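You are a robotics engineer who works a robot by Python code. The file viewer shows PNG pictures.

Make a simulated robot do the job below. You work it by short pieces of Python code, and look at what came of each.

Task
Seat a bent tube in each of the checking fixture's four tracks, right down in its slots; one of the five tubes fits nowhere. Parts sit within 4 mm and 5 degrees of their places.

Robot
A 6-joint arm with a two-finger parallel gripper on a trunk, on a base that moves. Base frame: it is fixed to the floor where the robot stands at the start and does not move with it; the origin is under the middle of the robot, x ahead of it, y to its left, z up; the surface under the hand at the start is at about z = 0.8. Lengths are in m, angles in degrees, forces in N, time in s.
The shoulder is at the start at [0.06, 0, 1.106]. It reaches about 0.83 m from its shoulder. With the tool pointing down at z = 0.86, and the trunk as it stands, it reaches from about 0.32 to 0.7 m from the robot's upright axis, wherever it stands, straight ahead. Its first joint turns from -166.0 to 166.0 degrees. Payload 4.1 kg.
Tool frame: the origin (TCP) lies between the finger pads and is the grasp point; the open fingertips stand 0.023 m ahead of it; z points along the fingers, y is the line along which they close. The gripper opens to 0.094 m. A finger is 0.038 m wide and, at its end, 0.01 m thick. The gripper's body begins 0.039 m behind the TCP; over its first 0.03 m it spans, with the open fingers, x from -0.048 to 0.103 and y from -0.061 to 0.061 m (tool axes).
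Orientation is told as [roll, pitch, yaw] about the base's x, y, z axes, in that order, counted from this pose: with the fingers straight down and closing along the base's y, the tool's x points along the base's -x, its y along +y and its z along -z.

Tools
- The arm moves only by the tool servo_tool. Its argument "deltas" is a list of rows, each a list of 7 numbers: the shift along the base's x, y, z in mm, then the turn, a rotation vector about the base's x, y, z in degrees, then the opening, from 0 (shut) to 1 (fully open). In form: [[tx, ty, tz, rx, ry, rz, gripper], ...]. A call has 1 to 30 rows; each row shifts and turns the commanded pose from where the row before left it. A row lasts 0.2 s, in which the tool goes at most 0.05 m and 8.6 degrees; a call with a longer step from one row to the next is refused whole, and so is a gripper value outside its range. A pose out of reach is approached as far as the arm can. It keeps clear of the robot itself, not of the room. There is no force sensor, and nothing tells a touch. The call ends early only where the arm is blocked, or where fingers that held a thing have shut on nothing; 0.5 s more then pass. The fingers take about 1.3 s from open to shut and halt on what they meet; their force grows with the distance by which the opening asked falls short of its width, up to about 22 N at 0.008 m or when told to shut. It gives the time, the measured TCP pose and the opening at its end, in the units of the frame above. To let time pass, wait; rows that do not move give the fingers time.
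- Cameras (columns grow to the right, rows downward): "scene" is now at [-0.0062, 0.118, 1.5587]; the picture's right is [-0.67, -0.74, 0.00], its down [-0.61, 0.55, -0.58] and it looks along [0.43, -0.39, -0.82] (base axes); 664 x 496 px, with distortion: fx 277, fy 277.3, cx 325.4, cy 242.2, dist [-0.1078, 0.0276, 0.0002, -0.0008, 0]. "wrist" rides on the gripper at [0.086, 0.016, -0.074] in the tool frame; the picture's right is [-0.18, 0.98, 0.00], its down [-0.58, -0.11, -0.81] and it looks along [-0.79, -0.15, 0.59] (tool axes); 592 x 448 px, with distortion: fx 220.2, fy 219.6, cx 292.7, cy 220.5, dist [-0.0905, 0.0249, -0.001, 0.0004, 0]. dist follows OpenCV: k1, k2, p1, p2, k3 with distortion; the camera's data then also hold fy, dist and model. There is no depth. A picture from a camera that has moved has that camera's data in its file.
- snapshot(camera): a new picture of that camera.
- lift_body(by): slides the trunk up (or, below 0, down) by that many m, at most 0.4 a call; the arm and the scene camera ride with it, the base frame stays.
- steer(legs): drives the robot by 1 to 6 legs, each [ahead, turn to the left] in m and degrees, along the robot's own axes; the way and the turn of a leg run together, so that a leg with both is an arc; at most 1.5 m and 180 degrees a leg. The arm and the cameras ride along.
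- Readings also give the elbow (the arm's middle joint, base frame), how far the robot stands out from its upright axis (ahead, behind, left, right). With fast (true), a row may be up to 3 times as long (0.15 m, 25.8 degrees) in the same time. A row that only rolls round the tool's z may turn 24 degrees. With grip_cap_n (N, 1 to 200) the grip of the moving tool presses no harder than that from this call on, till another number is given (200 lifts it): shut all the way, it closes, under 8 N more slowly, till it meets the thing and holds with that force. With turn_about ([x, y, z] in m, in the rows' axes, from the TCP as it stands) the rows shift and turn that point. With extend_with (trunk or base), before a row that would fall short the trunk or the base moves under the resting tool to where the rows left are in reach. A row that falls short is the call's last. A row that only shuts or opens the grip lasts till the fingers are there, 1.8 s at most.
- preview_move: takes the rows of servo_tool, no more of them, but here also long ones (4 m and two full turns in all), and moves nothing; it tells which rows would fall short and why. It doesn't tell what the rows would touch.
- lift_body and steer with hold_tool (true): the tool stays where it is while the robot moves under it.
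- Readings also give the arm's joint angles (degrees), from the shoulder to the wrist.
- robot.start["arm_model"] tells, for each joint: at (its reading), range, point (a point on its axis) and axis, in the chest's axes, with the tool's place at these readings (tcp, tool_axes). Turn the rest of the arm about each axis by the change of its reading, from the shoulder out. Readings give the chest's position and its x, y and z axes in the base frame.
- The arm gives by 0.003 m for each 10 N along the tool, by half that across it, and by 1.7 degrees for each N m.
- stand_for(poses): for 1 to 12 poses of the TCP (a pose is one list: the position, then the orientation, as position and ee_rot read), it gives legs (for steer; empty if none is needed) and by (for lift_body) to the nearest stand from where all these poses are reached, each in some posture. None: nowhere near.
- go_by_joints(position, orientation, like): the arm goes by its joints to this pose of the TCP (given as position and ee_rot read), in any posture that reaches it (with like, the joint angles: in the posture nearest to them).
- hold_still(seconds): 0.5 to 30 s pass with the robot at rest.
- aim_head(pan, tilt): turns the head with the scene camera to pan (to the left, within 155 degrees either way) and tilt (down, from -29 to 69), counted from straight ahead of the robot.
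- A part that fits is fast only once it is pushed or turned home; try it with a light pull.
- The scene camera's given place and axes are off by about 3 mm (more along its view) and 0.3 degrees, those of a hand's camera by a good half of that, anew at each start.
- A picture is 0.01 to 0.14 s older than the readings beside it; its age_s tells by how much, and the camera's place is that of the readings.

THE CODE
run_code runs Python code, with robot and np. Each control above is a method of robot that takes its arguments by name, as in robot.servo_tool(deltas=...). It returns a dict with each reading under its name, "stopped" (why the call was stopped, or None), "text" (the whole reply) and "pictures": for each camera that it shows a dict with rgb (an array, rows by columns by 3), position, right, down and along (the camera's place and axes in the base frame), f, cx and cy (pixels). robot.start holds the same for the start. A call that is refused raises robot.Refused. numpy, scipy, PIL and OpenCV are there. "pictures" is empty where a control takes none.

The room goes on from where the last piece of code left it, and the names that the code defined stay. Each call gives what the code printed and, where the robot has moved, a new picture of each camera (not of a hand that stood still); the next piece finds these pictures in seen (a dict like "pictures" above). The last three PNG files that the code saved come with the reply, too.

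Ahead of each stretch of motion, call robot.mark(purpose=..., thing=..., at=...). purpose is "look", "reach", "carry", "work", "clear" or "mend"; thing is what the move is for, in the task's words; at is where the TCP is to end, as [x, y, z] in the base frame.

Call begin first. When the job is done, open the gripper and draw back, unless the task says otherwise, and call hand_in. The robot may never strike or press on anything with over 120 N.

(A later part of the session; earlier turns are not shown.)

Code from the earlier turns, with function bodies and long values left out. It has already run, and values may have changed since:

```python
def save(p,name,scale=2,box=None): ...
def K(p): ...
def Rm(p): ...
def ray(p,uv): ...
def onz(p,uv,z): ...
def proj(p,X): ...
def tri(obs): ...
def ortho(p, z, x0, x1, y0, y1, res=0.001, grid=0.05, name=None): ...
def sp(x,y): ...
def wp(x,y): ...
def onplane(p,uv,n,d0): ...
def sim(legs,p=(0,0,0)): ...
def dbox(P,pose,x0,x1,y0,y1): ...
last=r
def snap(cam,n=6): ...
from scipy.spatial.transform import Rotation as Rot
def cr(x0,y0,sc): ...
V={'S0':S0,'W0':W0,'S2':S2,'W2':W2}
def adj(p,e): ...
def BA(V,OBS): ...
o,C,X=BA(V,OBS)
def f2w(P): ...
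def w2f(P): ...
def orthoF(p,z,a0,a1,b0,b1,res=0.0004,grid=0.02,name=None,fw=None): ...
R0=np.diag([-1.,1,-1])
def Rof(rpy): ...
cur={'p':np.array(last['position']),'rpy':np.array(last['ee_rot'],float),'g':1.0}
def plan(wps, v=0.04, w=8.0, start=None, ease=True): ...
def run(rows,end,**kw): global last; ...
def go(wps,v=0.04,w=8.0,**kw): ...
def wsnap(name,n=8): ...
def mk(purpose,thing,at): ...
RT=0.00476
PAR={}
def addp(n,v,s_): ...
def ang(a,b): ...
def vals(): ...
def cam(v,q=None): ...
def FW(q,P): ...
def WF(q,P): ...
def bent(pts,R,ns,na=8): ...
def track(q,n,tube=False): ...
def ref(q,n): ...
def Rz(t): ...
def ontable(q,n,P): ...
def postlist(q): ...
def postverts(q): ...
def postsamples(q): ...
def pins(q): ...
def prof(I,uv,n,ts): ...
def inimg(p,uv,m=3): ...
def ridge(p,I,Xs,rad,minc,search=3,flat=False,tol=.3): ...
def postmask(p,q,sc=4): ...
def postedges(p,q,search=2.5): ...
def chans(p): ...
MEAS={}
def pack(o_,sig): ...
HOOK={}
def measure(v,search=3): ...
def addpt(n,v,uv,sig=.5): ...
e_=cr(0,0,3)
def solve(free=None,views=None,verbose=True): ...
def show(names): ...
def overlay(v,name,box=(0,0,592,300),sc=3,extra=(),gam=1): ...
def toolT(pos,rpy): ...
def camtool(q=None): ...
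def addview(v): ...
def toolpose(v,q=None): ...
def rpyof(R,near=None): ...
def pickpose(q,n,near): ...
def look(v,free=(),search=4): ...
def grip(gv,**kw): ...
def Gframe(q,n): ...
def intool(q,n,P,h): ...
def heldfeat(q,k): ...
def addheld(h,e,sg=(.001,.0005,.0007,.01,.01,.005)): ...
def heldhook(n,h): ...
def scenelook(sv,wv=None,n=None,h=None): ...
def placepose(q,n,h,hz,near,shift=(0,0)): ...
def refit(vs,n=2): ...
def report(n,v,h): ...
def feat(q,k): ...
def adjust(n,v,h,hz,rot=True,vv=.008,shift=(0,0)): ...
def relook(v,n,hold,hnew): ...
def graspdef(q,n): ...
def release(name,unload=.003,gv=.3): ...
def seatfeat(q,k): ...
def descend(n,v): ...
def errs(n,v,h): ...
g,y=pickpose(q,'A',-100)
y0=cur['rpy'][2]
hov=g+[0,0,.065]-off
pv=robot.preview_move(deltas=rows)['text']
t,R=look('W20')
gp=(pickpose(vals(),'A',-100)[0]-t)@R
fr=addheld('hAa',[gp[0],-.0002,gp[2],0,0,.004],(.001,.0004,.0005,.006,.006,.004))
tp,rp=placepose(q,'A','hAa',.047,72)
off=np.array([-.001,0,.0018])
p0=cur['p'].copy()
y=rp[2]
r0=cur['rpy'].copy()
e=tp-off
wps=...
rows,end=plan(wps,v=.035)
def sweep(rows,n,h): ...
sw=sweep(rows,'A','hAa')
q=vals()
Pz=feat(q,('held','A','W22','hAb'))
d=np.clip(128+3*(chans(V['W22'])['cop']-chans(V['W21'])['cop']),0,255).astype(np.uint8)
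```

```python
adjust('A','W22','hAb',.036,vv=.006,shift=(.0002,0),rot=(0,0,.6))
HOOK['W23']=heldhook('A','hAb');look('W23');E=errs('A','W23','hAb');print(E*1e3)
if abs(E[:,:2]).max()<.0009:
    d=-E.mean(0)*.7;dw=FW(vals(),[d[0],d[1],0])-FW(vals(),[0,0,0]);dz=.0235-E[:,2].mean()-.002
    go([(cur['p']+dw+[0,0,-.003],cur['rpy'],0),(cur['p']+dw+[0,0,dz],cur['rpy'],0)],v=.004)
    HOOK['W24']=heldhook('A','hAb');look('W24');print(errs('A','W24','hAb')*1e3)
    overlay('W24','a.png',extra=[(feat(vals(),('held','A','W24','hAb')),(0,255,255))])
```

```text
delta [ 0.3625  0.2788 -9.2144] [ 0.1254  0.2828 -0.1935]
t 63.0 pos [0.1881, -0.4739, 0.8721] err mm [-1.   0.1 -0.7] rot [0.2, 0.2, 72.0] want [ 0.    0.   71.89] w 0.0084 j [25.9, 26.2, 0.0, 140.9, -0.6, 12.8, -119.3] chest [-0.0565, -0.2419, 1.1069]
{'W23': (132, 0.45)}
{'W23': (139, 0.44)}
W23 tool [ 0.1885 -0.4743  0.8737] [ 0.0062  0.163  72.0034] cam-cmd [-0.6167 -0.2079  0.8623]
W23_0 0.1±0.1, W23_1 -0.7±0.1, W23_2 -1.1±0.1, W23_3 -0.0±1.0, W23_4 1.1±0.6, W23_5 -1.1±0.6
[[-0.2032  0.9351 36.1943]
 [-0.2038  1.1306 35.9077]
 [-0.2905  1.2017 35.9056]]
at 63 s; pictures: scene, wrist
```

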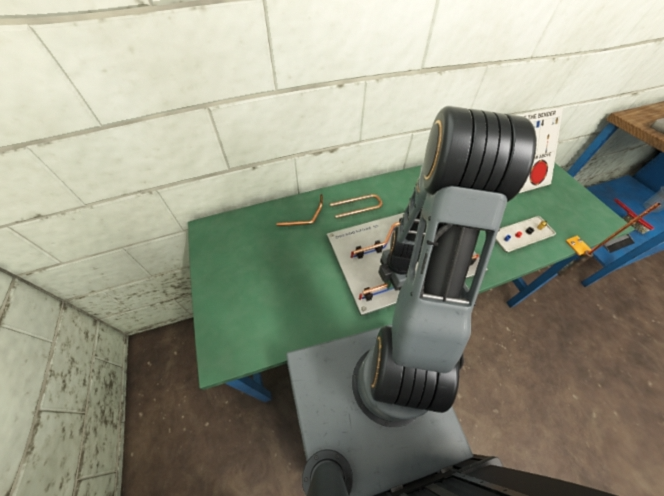

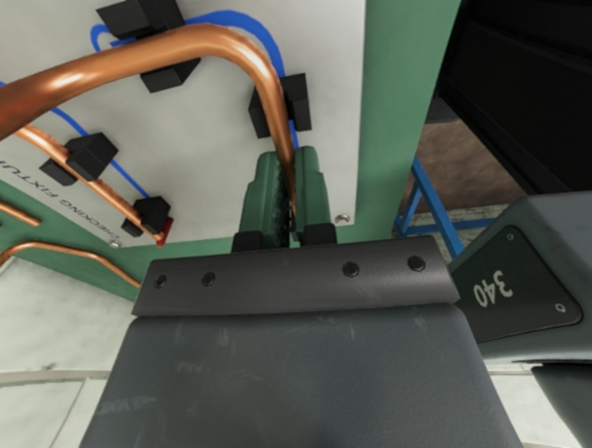

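```python
d=-E.mean(0);dw=FW(vals(),[d[0],d[1],0])-FW(vals(),[0,0,0]);dz=.0235-E[:,2].mean()-.002
go([(cur['p']+dw+[0,0,-.002],cur['rpy'],0),(cur['p']+dw+[0,0,dz],cur['rpy'],0)],v=.004)
HOOK['W24']=heldhook('A','hAb');look('W24');print(errs('A','W24','hAb')*1e3)
overlay('W24','a.png',extra=[(feat(vals(),('held','A','W24','hAb')),(0,255,255))])
```

```text
t 64.4 pos [0.1877, -0.4734, 0.8589] err mm [-0.3  0.5  0.6] rot [-0.2, 0.3, 72.0] want [ 0.    0.   71.89] w 0.0084 j [26.1, 29.1, 0.0, 140.6, -0.5, 10.0, -119.5] chest [-0.0565, -0.2418, 1.1069]
{'W24': (125, 0.47)}
{'W24': (134, 0.59)}
W24 tool [ 0.1876 -0.4742  0.8606] [-0.1772  0.2009 71.9085] cam-cmd [-0.4372 -0.2912  2.282 ]
W24_0 -0.5±0.1, W24_1 -0.2±0.1, W24_2 -0.4±0.1, W24_3 0.4±0.9, W24_4 0.7±0.6, W24_5 0.2±0.7
[[ 0.0661  0.2257 23.0651]
 [ 0.0659  0.2508 22.847 ]
 [ 0.0552  0.2592 23.0178]]
at 64 s; pictures: scene, wrist, a.png
```

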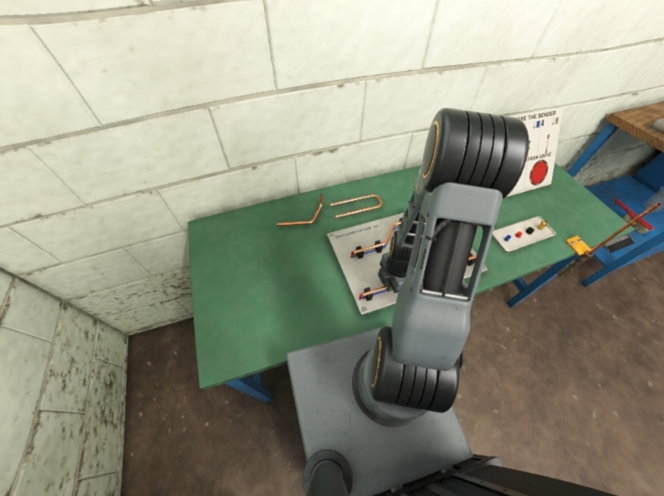

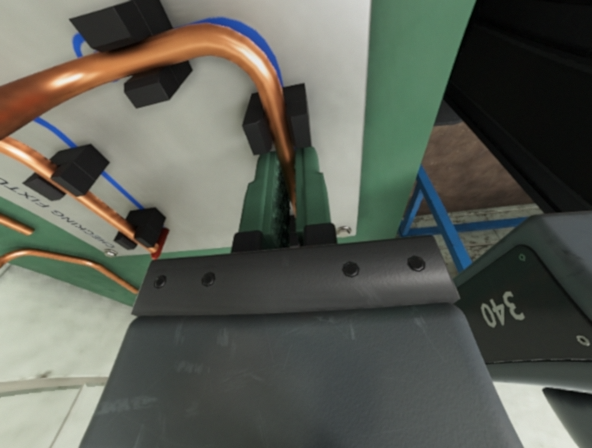

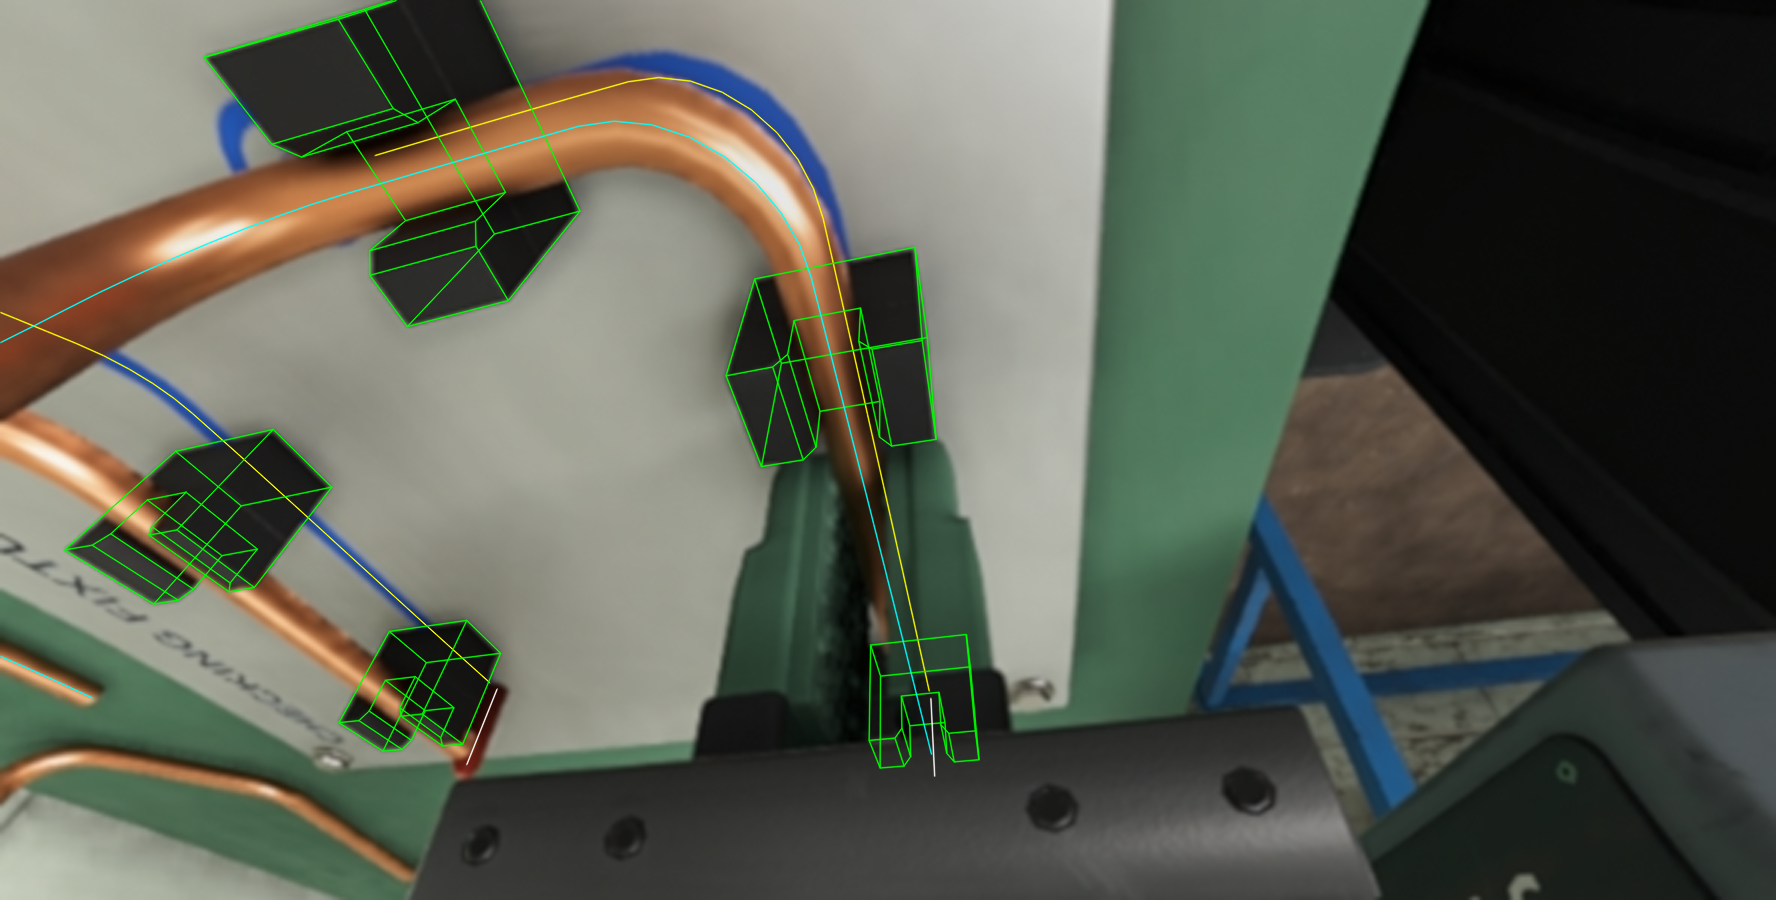

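```python
release('L-shaped bent tube for the left front track',.0015)
assert last['width']>0.02
q=vals();g,y=pickpose(q,'U',70);off=np.array([-.0012,0,.002]);p0=cur['p'].copy();y0=cur['rpy'][2]
hov=g+[0,0,.065]-off
mk('reach','U-shaped bent tube',g+[0,0,.019])
wps=[(p0+[0,0,.04],y0,.3),(f2w([.115,.11,.935]),y0,.34),(f2w([.152,.30,.92]),y,.34),(hov,y,.34)]
rows,end=plan(wps);pv=robot.preview_move(deltas=rows)['text'];print(len(rows),pv);assert 'every row' in pv
run(rows,end)
addheld('zA',[0,0,.024,0,0,0],(.001,.0005,.005,.03,.03,.003))
look('W25');refit(['W25']);show(['W25_%d'%i for i in range(6)])
overlay('W25','a.png',extra=[(feat(vals(),('seat','S')),(0,255,255))])
```

```text
t 65.1 pos [0.1872, -0.4727, 0.8603] err mm [-0.8  1.2  0.5] rot [0.3, 0.1, 71.9] want [ 0.    0.   71.89] w 0.0283 j [26.0, 29.0, 0.0, 140.6, -1.3, 10.6, -118.5] chest [-0.0566, -0.2418, 1.1069]
12 every row is in reach
t 68.2 pos [0.4743, -0.6246, 0.8714] err mm [-1.5 -0.4  1.1] rot [0.0, 0.0, 69.8] want [ 0.    0.   69.96] w 0.0312 j [15.2, 64.2, 0.0, 60.3, -0.1, 55.5, -106.8] chest [-0.0566, -0.2418, 1.1069]
{'W25': (92, 0.37)}
{'W25': (95, 0.38)}
W25 tool [ 0.4748 -0.6239  0.8722] [-0.044   0.0086 69.8456] cam-cmd [-1.0685  0.3131  1.8915]
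W25_0 -0.2±0.2, W25_1 0.4±0.2, W25_2 0.6±0.1, W25_3 1.5±1.1, W25_4 0.7±0.7, W25_5 0.7±0.7
W25_0 -0.3±0.3, W25_1 0.5±0.3, W25_2 0.6±0.2, W25_3 1.1±1.1, W25_4 0.4±0.8, W25_5 0.6±0.8
at 68 s; pictures: scene, wrist, a.png
```

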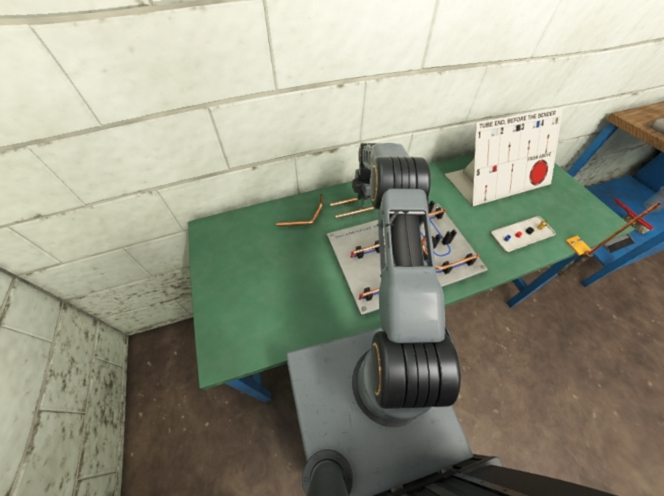

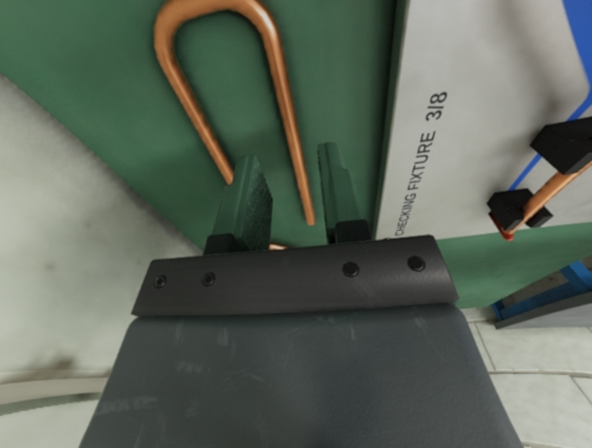

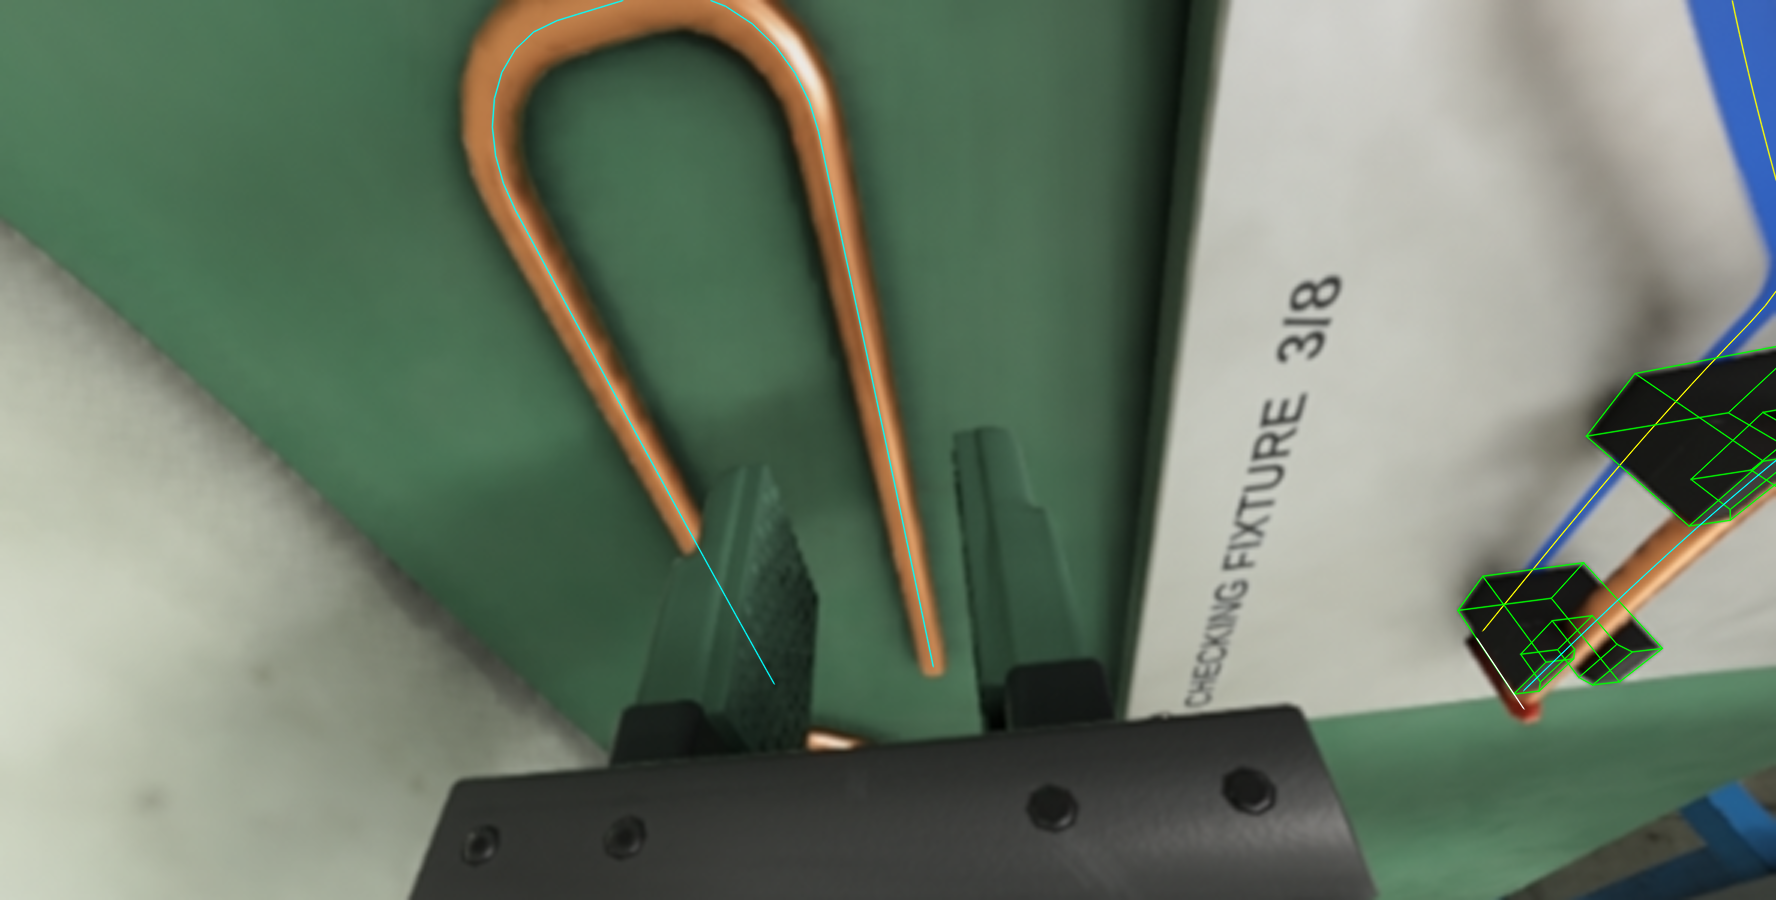

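```python
def descend(n,v):
    q=vals();g,y=pickpose(q,n,cur['rpy'][2]);t,R=toolpose(v);d=g+[0,0,.0189]-t;dr=np.array([0,0,y])-rpyof(R);print(d*1e3,dr)
    r2=cur['rpy']+dr*[.3,.3,1]
    return go([(cur['p']+d*[1,1,.5],r2,.32),(cur['p']+d,r2,.32)],v=.02)
descend('U','W25')
t,R=look('W26');gp=(pickpose(vals(),'U',70)[0]-t)@R;print('grip point in tool',gp*1e3)
assert abs(gp[0])<.002 and abs(gp[1])<.002 and .0175<gp[2]<.020
q=vals()
mk('carry','U-shaped bent tube',FW(q,graspdef(q,'U')[0]+[0,0,.070]))
grip(0);assert 0.006<last['width']<0.011
HOOK['W27']=heldhook('U','hUa');ontab=''
fr=addheld('hUa',[gp[0],-.0002,gp[2],0,0,.003],(.001,.0004,.0005,.006,.006,.004));look('W27',fr)
q=vals();tp,rp=placepose(q,'U','hUa',.073,-18);print(tp,rp)
off=np.array([-.0013,-.0005,.0014]);p0=cur['p'].copy();y=rp[2];r0=cur['rpy'].copy();e=tp-off
a=p0*.8+e*.2;a[2]=.935;b=p0*.15+e*.85;b[2]=.945
wps=[(p0+[0,0,.06],r0,0),(a,52,0),(b,y+8,0),(e+[0,0,.018],y,0),(e,y,0)]
rows,end=plan(wps,v=.03);print(len(rows),robot.preview_move(deltas=rows[:30])['text'])
sw=sweep(rows,'U','hUa')
obst=np.vstack([WF(q,feat(q,('seat',n))) for n in 'ABS']+[postverts(q).reshape(-1,3),pins(q),WF(q,[X['T4t']])])
from scipy.spatial.distance import cdist
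print([round(cdist(s_,obst).min()*1e3) for s_ in sw]);show(['U0','qU','phU','qhU'])
overlay('W27','a.png',extra=[(feat(q,('held','U','W27','hUa')),(0,255,255))])
```

```text
[ -0.1794  -0.3972 -46.004 ] [ 0.0222 -0.0328  0.1354]
t 69.5 pos [0.4751, -0.6227, 0.8245] err mm [-0.6  1.9  0.2] rot [0.1, -0.1, 69.8] want [ 0.01 -0.01 70.1 ] w 0.0312 j [15.1, 70.0, 0.0, 57.7, -0.1, 52.4, -106.8] chest [-0.0566, -0.2418, 1.1069]
{'W26': (82, 0.47)}
{'W26': (81, 0.47)}
W26 tool [ 0.4748 -0.6235  0.8253] [ 0.1185 -0.0431 69.8308] cam-cmd [-0.8318  1.1191  1.0195]
W26_0 0.1±0.1, W26_1 -0.1±0.2, W26_2 0.6±0.1, W26_3 0.6±1.1, W26_4 -1.5±0.6, W26_5 0.1±0.5
grip point in tool [ 0.8061 -0.0977 17.9639]
t 70.4 pos [0.4752, -0.6227, 0.8244] err mm [-0.5  1.9  0.1] rot [0.0, 0.2, 69.9] want [ 0.01 -0.01 70.1 ] w 0.0085 j [15.1, 70.0, 0.0, 57.7, -0.1, 52.3, -107.0] chest [-0.0566, -0.2418, 1.1069]
{'W27': (73, 0.39)}
{'W27': (70, 0.35)}
W27 tool [ 0.4755 -0.6246  0.826 ] [-0.0167  0.0528 70.1619] cam-cmd [-0.1441  0.0677  1.7158]
W27_0 -0.7±0.5, W27_1 -0.2±0.3, W27_2 0.1±0.4, W27_3 0.7±1.3, W27_4 0.3±1.2, W27_5 0.4±1.3, hUa0 0.8±0.1, hUa1 0.1±0.1, hUa2 18.2±0.3, hUa3 2.3±4.3, hUa4 1.5±3.2, hUa5 2.4±2.6
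[ 0.2478 -0.7002  0.9083] [  0.1293  -0.0846 -18.0435]
17 every row is in reach
[50, 37, 35, 58, 74, 57, 47, 46, 48, 49, 50, 50, 48, 46, 41, 23, 14]
U0 279.2±0.8, qU 285.2±1.2, phU 58.9±0.1, qhU 54.7±1.0
at 70 s; pictures: scene, wrist, a.png
```

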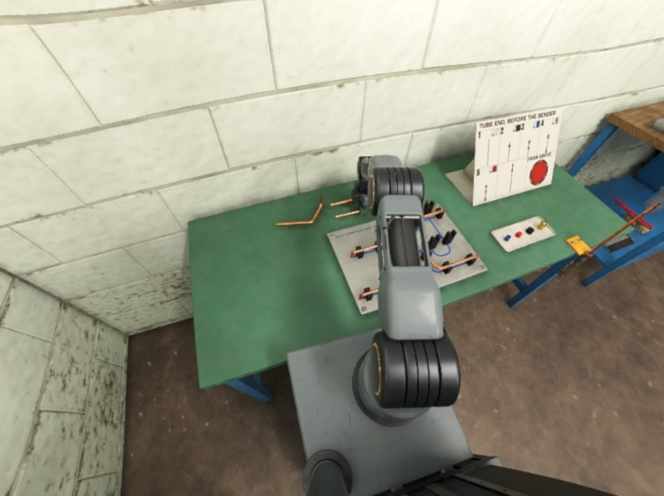

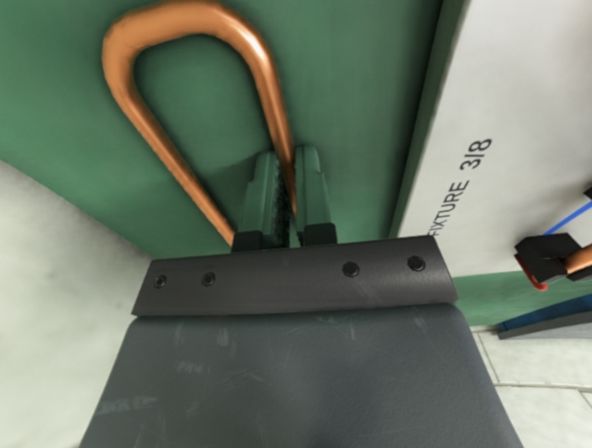

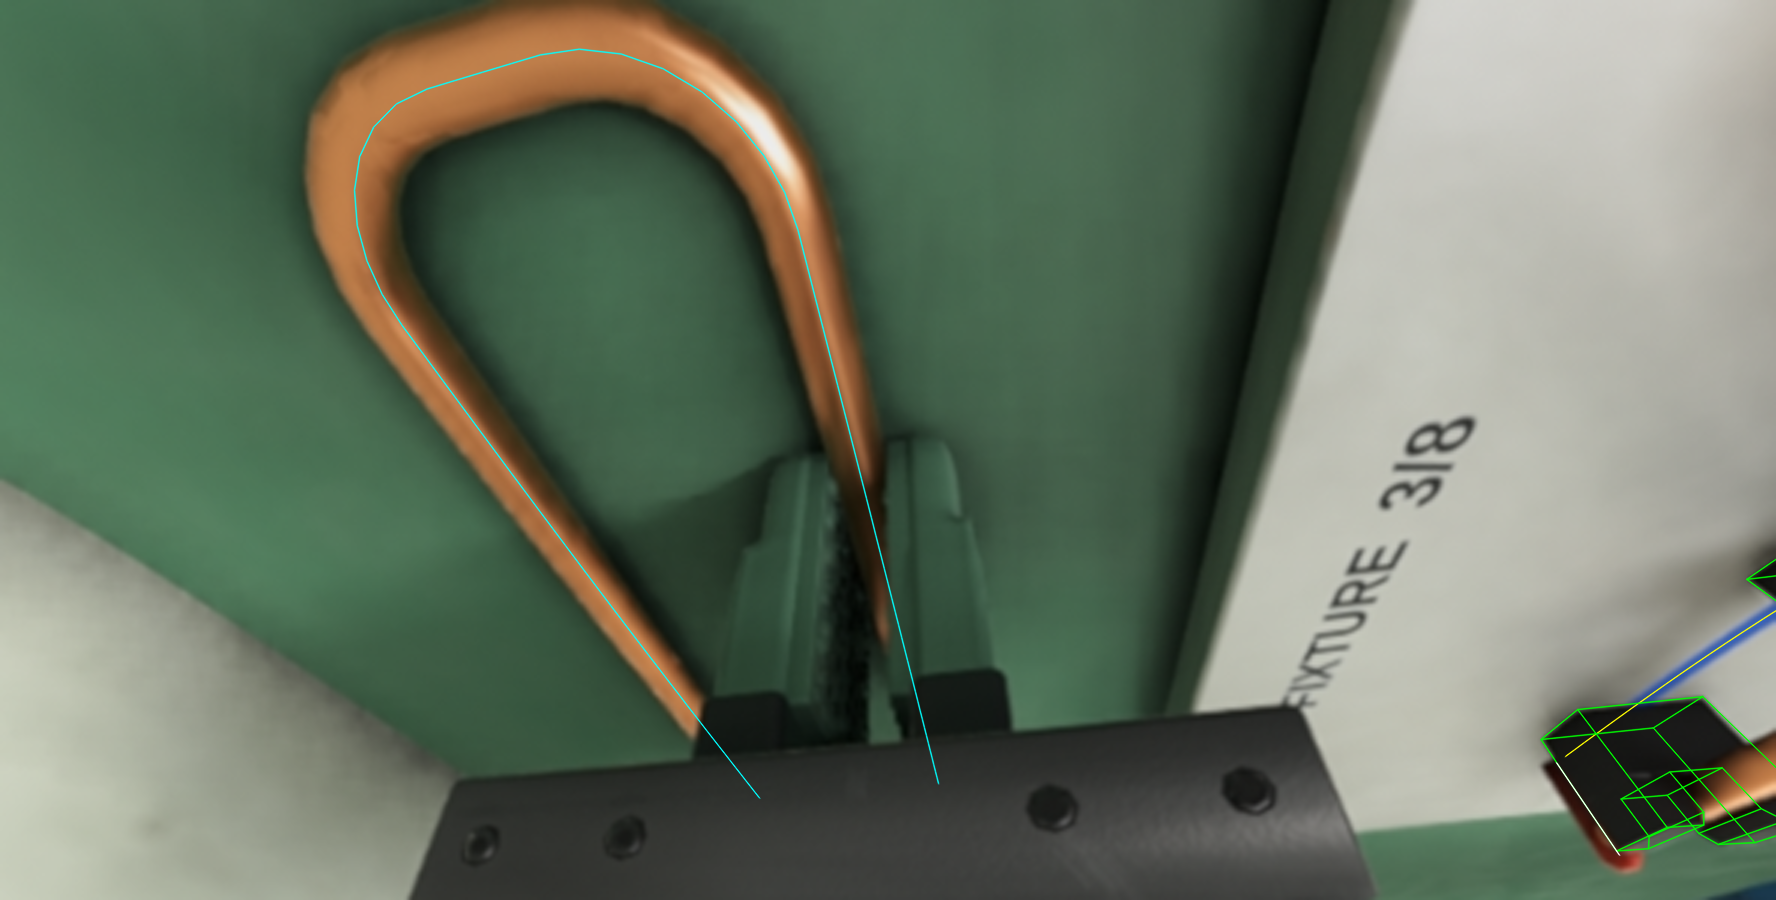

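```python
run(rows,end)
relook('W28','U','hUa','hUb');refit(['W28']);report('U','W28','hUb')
q=vals();Pz=feat(q,('held','U','W28','hUb'))
overlay('W28','a.png',extra=[(Pz,(0,255,255))]+[(feat(q,('seat',n)),(0,255,255)) for n in 'ABS'])
```

```text
t 74.3 pos [0.2491, -0.699, 0.9058] err mm [-0.   0.7 -1.1] rot [-0.1, 0.2, -17.9] want [  0.     0.   -18.04] w 0.0085 j [38.3, 44.1, 0.0, 92.8, -0.3, 43.1, -42.1] chest [-0.0565, -0.2419, 1.1069]
{'W28': (197, 0.34)}
{'W28': (202, 0.51)}
W28 tool [ 0.2477 -0.7002  0.9081] [ -0.0506   0.1033 -17.8881] cam-cmd [-1.3772 -0.5343  1.247 ]
W28_0 -1.1±0.1, W28_1 -0.2±0.1, W28_2 0.6±0.1, W28_3 -0.9±0.8, W28_4 0.3±0.6, W28_5 -0.7±0.4, hUb0 0.8±0.1, hUb1 0.2±0.2, hUb2 18.7±0.5, hUb3 11.0±6.7, hUb4 2.8±3.9, hUb5 2.8±2.9
tube minus track at posts (a,b,height) mm
 [[ 0.2 -0.2 72.5]
 [ 0.2 -0.  73.3]
 [-0.1 -0.2 71.9]
 [-0.1 -0.  72.6]]
hUb0 0.8±0.1, hUb1 0.2±0.2, hUb2 18.7±0.5, hUb3 11.0±6.7, hUb4 2.8±3.9, hUb5 2.8±2.9
tube minus track at posts (a,b,height) mm
 [[ 0.2 -0.2 72.5]
 [ 0.2 -0.  73.2]
 [-0.2 -0.2 71.9]
 [-0.2 -0.  72.6]]
hUb0 0.8±0.2, hUb1 0.1±0.2, hUb2 18.6±0.6, hUb3 10.7±6.8, hUb4 2.8±3.9, hUb5 2.6±2.9
at 74 s; pictures: scene, wrist, a.png
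```

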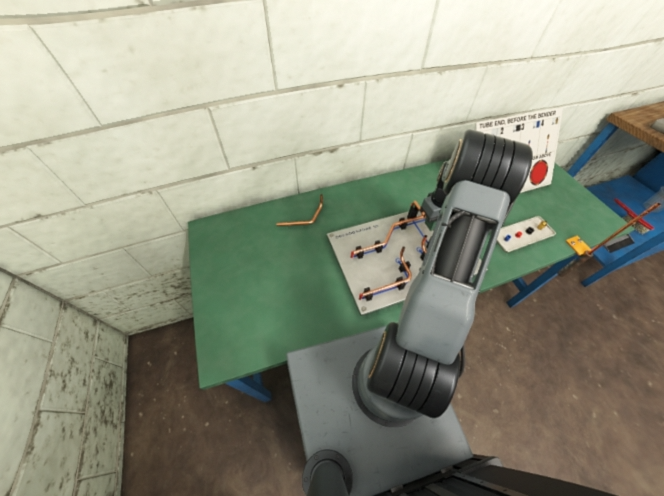

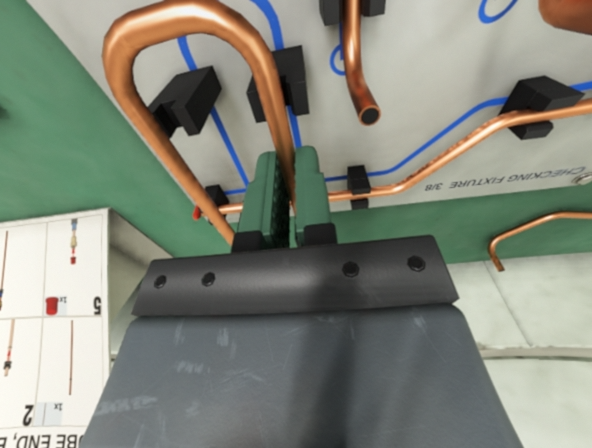

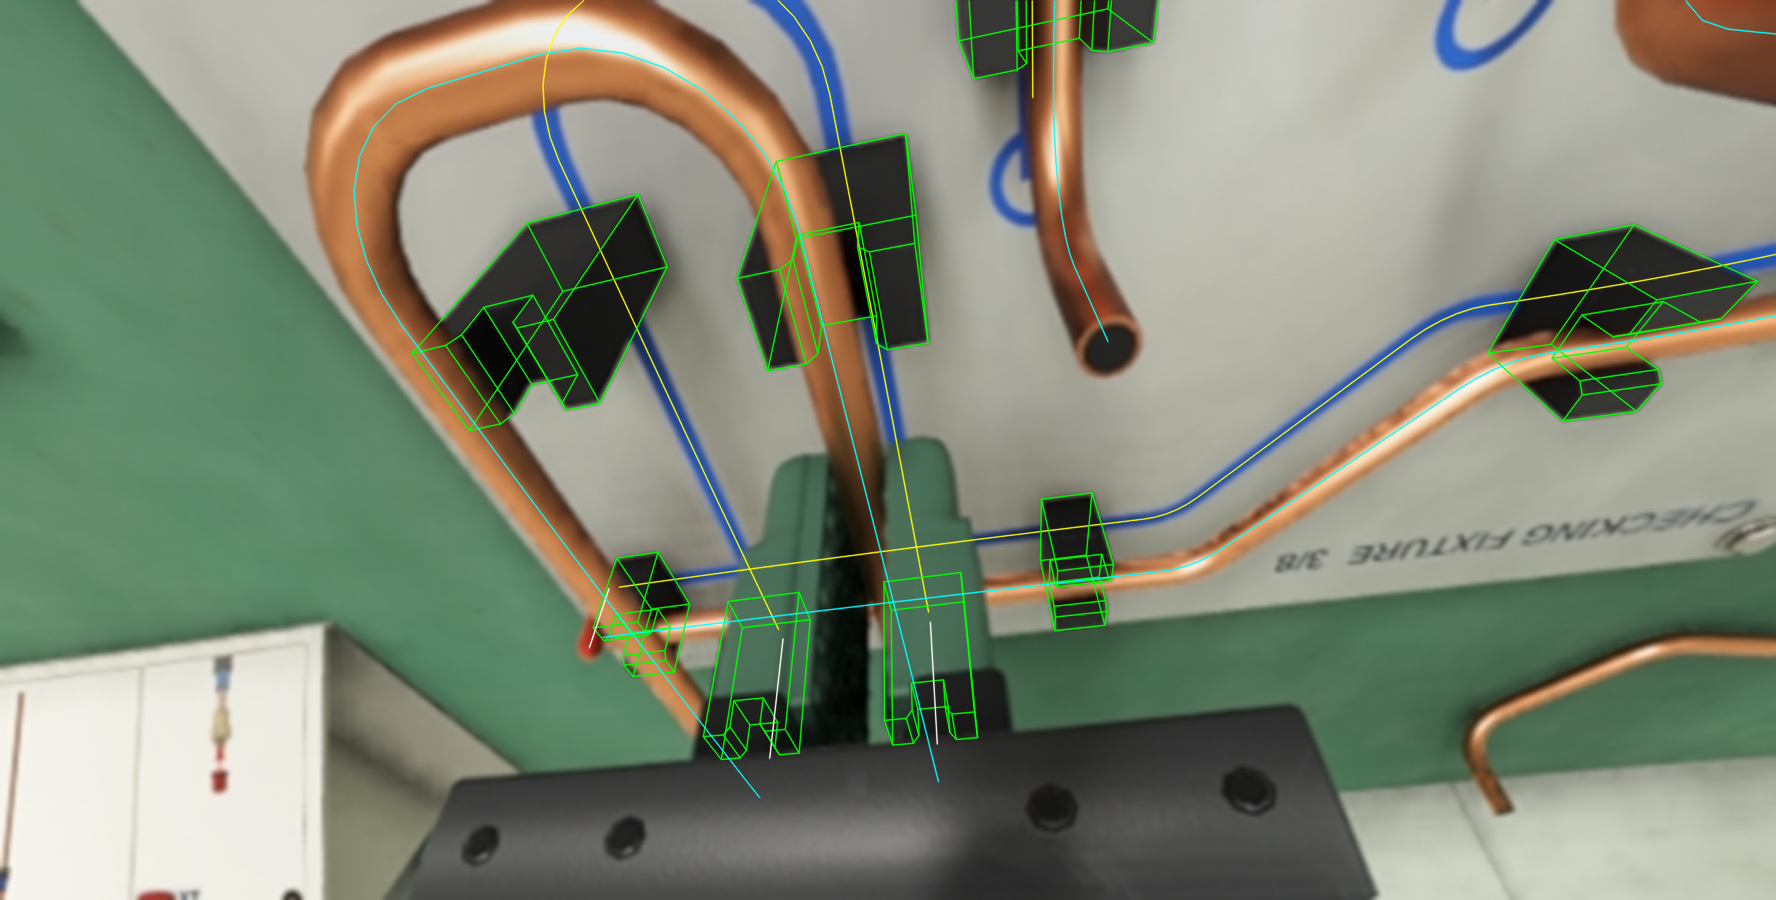

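```python
adjust('U','W28','hUb',.063,vv=.006,shift=(0,-.0003),rot=(0,0,.6))
HOOK['W29']=heldhook('U','hUb');look('W29');E=errs('U','W29','hUb');print(E*1e3)
if abs(E[:,:2]-E[:,:2].mean(0)).max()<.0007 and abs(E[:,:2]).max()<.0016:
    d=-E.mean(0)*.9;dw=FW(vals(),[d[0],d[1]-.0002,0])-FW(vals(),[0,0,0]);dz=.0508-E[:,2].mean()-.002
    go([(cur['p']+dw+[0,0,-.002],cur['rpy'],0),(cur['p']+dw+[0,0,dz],cur['rpy'],0)],v=.004)
    HOOK['W30']=heldhook('U','hUb');look('W30');print(errs('U','W30','hUb')*1e3)
    overlay('W30','a.png',extra=[(feat(vals(),('held','U','W30','hUb')),(0,255,255))])
```

```text
delta [-0.2554 -0.0901 -9.3212] [ 0.6848 -0.2713 -0.1567]
t 75.0 pos [0.2488, -0.6989, 0.8966] err mm [-0.1  0.9 -1. ] rot [-0.1, 0.2, -17.9] want [  0.     0.   -18.14] w 0.0085 j [38.4, 45.2, 0.0, 92.7, -0.3, 42.2, -42.1] chest [-0.0565, -0.242, 1.1069]
{'W29': (176, 0.32)}
{'W29': (193, 0.44)}
W29 tool [ 0.2472 -0.7002  0.8987] [  0.0088   0.1836 -17.8694] cam-cmd [-1.6535 -0.3861  1.1184]
W29_0 -0.9±0.1, W29_1 0.1±0.1, W29_2 1.2±0.1, W29_3 0.2±0.7, W29_4 0.4±0.5, W29_5 -1.0±0.4
[[ 0.3966 -0.6651 63.0343]
 [ 0.393  -0.4822 63.6685]
 [-0.0019 -0.6681 62.2361]
 [-0.0055 -0.4852 62.8704]]
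t 76.3 pos [0.2489, -0.6989, 0.884] err mm [-0.3  0.8  0.6] rot [-0.1, 0.0, -18.0] want [  0.     0.   -18.14] w 0.0085 j [38.4, 46.7, 0.0, 92.5, -0.2, 40.7, -42.2] chest [-0.0567, -0.2417, 1.1069]
{'W30': (172, 0.57)}
{'W30': (176, 0.57)}
W30 tool [ 0.2475 -0.7001  0.8867] [ -0.0666   0.0073 -17.8544] cam-cmd [-1.6923 -0.3827  3.2619]
W30_0 -0.5±0.1, W30_1 1.0±0.1, W30_2 -0.1±0.1, W30_3 0.5±0.7, W30_4 -0.5±0.5, W30_5 -1.8±0.4
[[ 0.2634 -0.3286 50.9093]
 [ 0.2588 -0.1319 51.6217]
 [-0.1695 -0.3299 50.5207]
 [-0.1741 -0.1332 51.2331]]
at 76 s; pictures: scene, wrist, a.png
```

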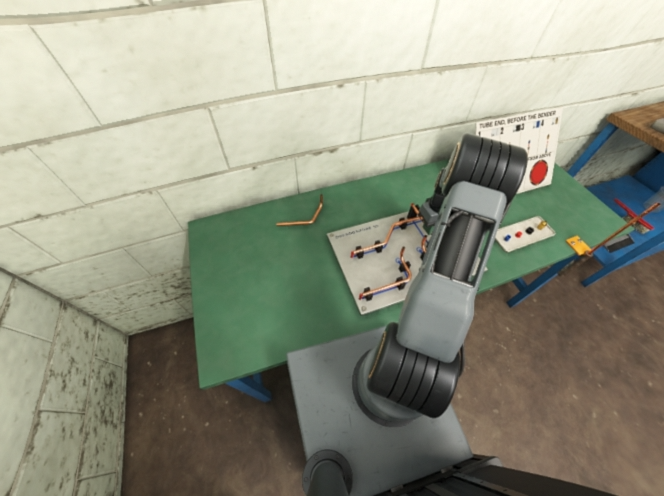

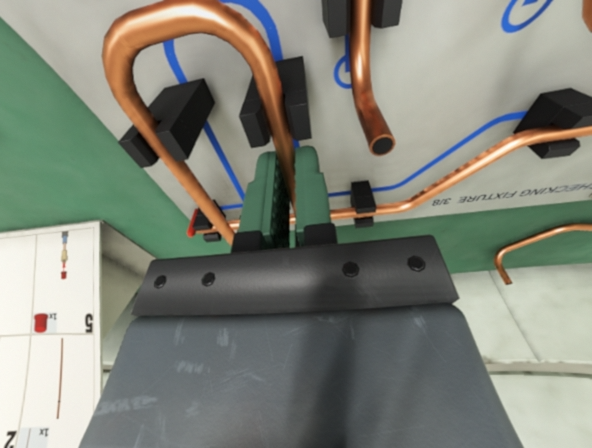

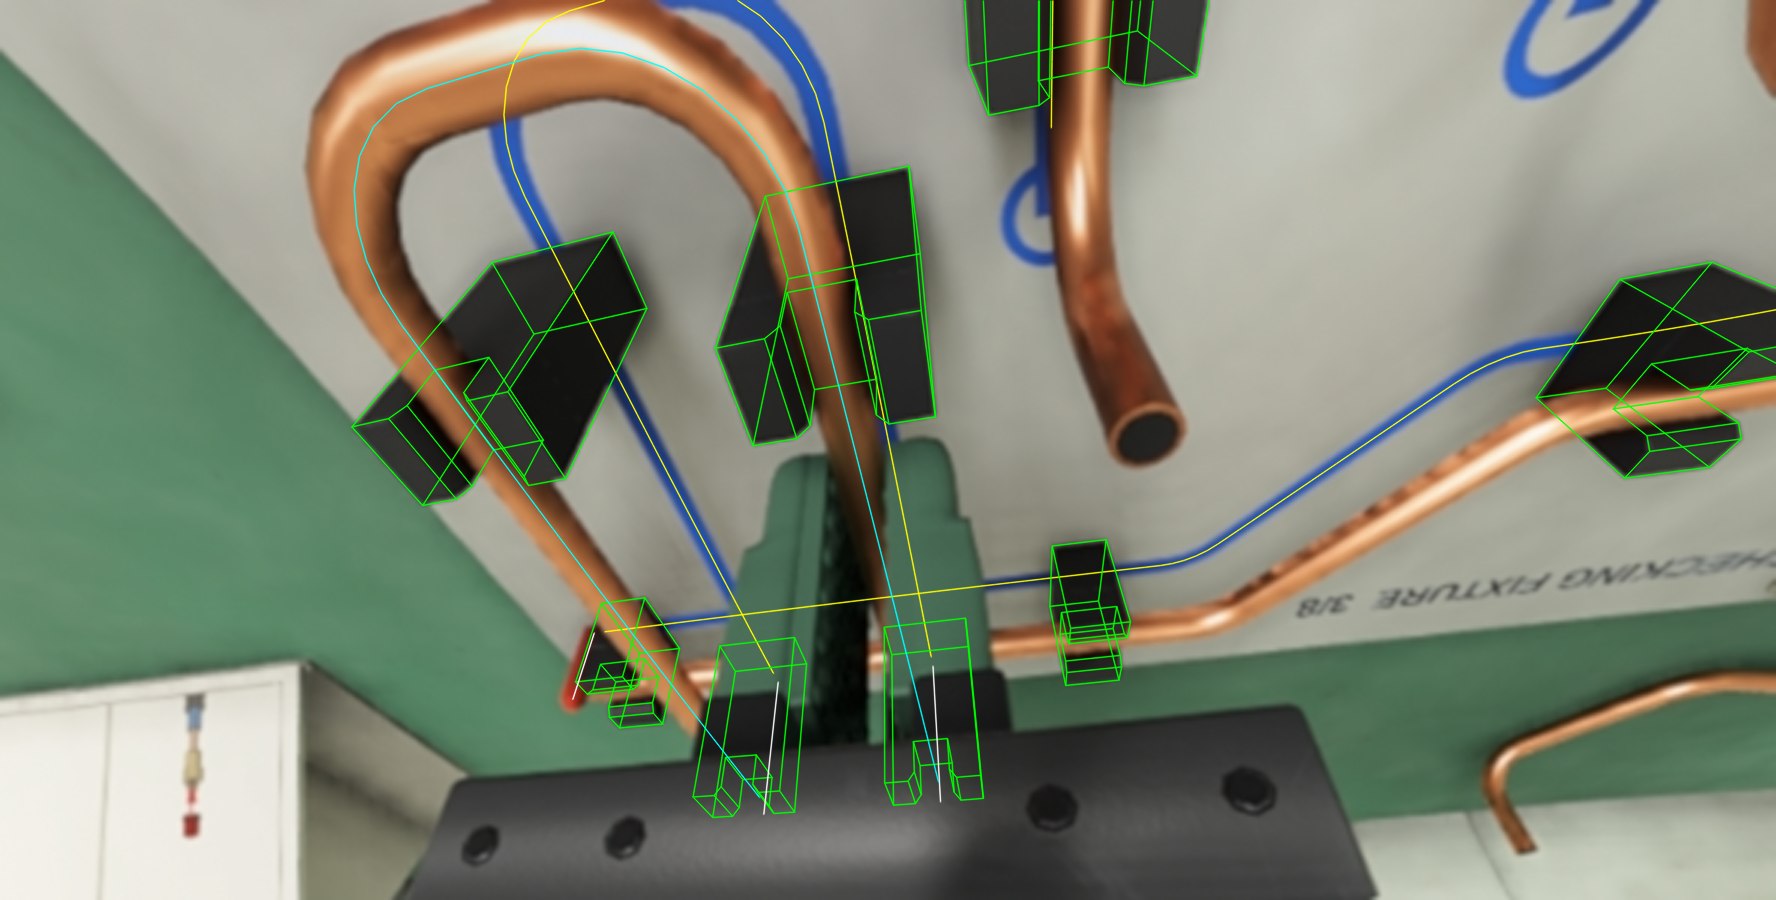

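```python
release('U-shaped bent tube',.002,.28)
assert last['width']>0.02
p0=cur['p'].copy();y0=cur['rpy'][2];fin=f2w([.335,-.045,1.02])
mk('clear','U-shaped bent tube',fin)
go([(p0+[0,0,.045],y0,.3),(f2w([.31,.135,.97]),y0,.75)],v=.03)
addheld('zU',[0,0,.051,0,0,0],(.001,.0005,.005,.03,.03,.003))
for n in 'ABSU':
    for i,s_ in enumerate((.002,.002,.005,.05,.05,.02)): PAR['z%s%d'%(n,i)][2]=s_
def seathook(v,p,q,ch,m,search):
    for n in 'ABSU': m[('seat',n)]=(ridge(p,np.clip(ch['cop'],0,None),feat(q,('seat',n)),RT,20,search),.5)
HOOK['W31']=seathook;look('W31')
go([(fin,y0,1)],v=.04)
HOOK['W32']=seathook;look('W32');HOOK['S32']=seathook;scenelook('S32')
refit(['W31','W32','S32'])
q=vals();pl=postlist(q)
for n,idx in {'A':[0,1,2],'B':[3,4,5],'S':[6,7,8,9],'U':[10,11,12,13]}.items():
    P=np.array([(pl[i][0],pl[i][1],0) for i in idx]);g=graspdef(q,n)[0];e=np.array([q['z%s%d'%(n,i)] for i in range(6)])
    D=(P-g)@Rot.from_rotvec(e[3:]).as_matrix().T+g+e[:3]-P;D[:,2]-=pl[idx[0]][3]-q['sd']+RT
    print(n,'off its seat, mm',(D*1e3).round(1).tolist(),'turn',np.degrees(e[3:]).round(2),[len(MEAS[v].get(('seat',n),[[]])[0]) for v in('W31','W32','S32')])
save(V['W31'],'a.png',3,(0,0,592,280));save(V['W32'],'b.png',3,(0,0,592,280));save(V['S32'],'c.png',7,(265,180,495,325))
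```

```text
t 77.0 pos [0.2488, -0.6989, 0.8839] err mm [-0.4  0.8 -1.5] rot [-0.1, 0.0, -18.0] want [  0.     0.   -18.14] w 0.0264 j [38.4, 46.7, 0.0, 92.5, -0.2, 40.7, -42.2] chest [-0.0567, -0.2418, 1.1068]
t 78.6 pos [0.2083, -0.6917, 0.9718] err mm [-2.5  1.2  1.8] rot [0.0, -0.2, -17.8] want [  0.     0.   -18.14] w 0.0711 j [42.0, 33.1, 0.0, 99.2, 0.1, 47.5, -46.1] chest [-0.0566, -0.2417, 1.1069]
{'W31': (363, 0.61)}
{'W31': (374, 0.57)}
W31 tool [ 0.2089 -0.6924  0.9719] [ -0.0429  -0.2792 -17.8779] cam-cmd [-1.8625  0.4552  1.9454]
W31_0 -0.7±0.1, W31_1 0.4±0.2, W31_2 0.7±0.1, W31_3 0.8±0.7, W31_4 0.1±0.5, W31_5 1.0±0.4
t 80.5 pos [0.0302, -0.661, 1.0216] err mm [-1.7 -0.1  1.6] rot [0.1, 0.1, -18.2] want [  0.     0.   -18.14] w 0.0922 j [63.8, 16.2, 0.0, 115.8, 0.0, 48.2, -67.5] chest [-0.0566, -0.2419, 1.1069]
{'W32': (411, 0.46)}
{'W32': (421, 0.45)}
W32 tool [ 0.0298 -0.6605  1.0217] [  0.0822  -0.0077 -18.2107] cam-cmd [-2.0992  0.3742  1.6707]
W32_0 0.1±0.3, W32_1 -0.2±0.3, W32_2 1.2±0.2, W32_3 1.1±0.6, W32_4 1.4±0.7, W32_5 -0.3±0.4
A off its seat, mm [[-0.6, 2.6, -2.5], [-0.7, 1.4, -1.3], [-0.1, 0.9, 0.2]] turn [ 1.32 -0.67 -0.65] [16, 51, 34]
B off its seat, mm [[-0.2, 1.0, -0.8], [-0.2, 1.0, -0.4], [-0.2, 1.0, 1.8]] turn [1.8  0.31 0.01] [23, 60, 13]
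S off its seat, mm [[-0.2, 1.4, 0.1], [-0.2, 1.2, 0.1], [-0.1, 0.9, -0.2], [-0.1, 0.6, -0.2]] turn [-0.36 -0.03 -0.14] [65, 42, 12]
U off its seat, mm [[0.3, -0.9, 0.6], [0.3, -0.7, 1.4], [-0.1, -0.9, 1.2], [-0.1, -0.7, 1.9]] turn [ 0.23 -0.72  0.17] [76, 40, 4]
at 80 s; pictures: scene, wrist, a.png, b.png, c.png
```

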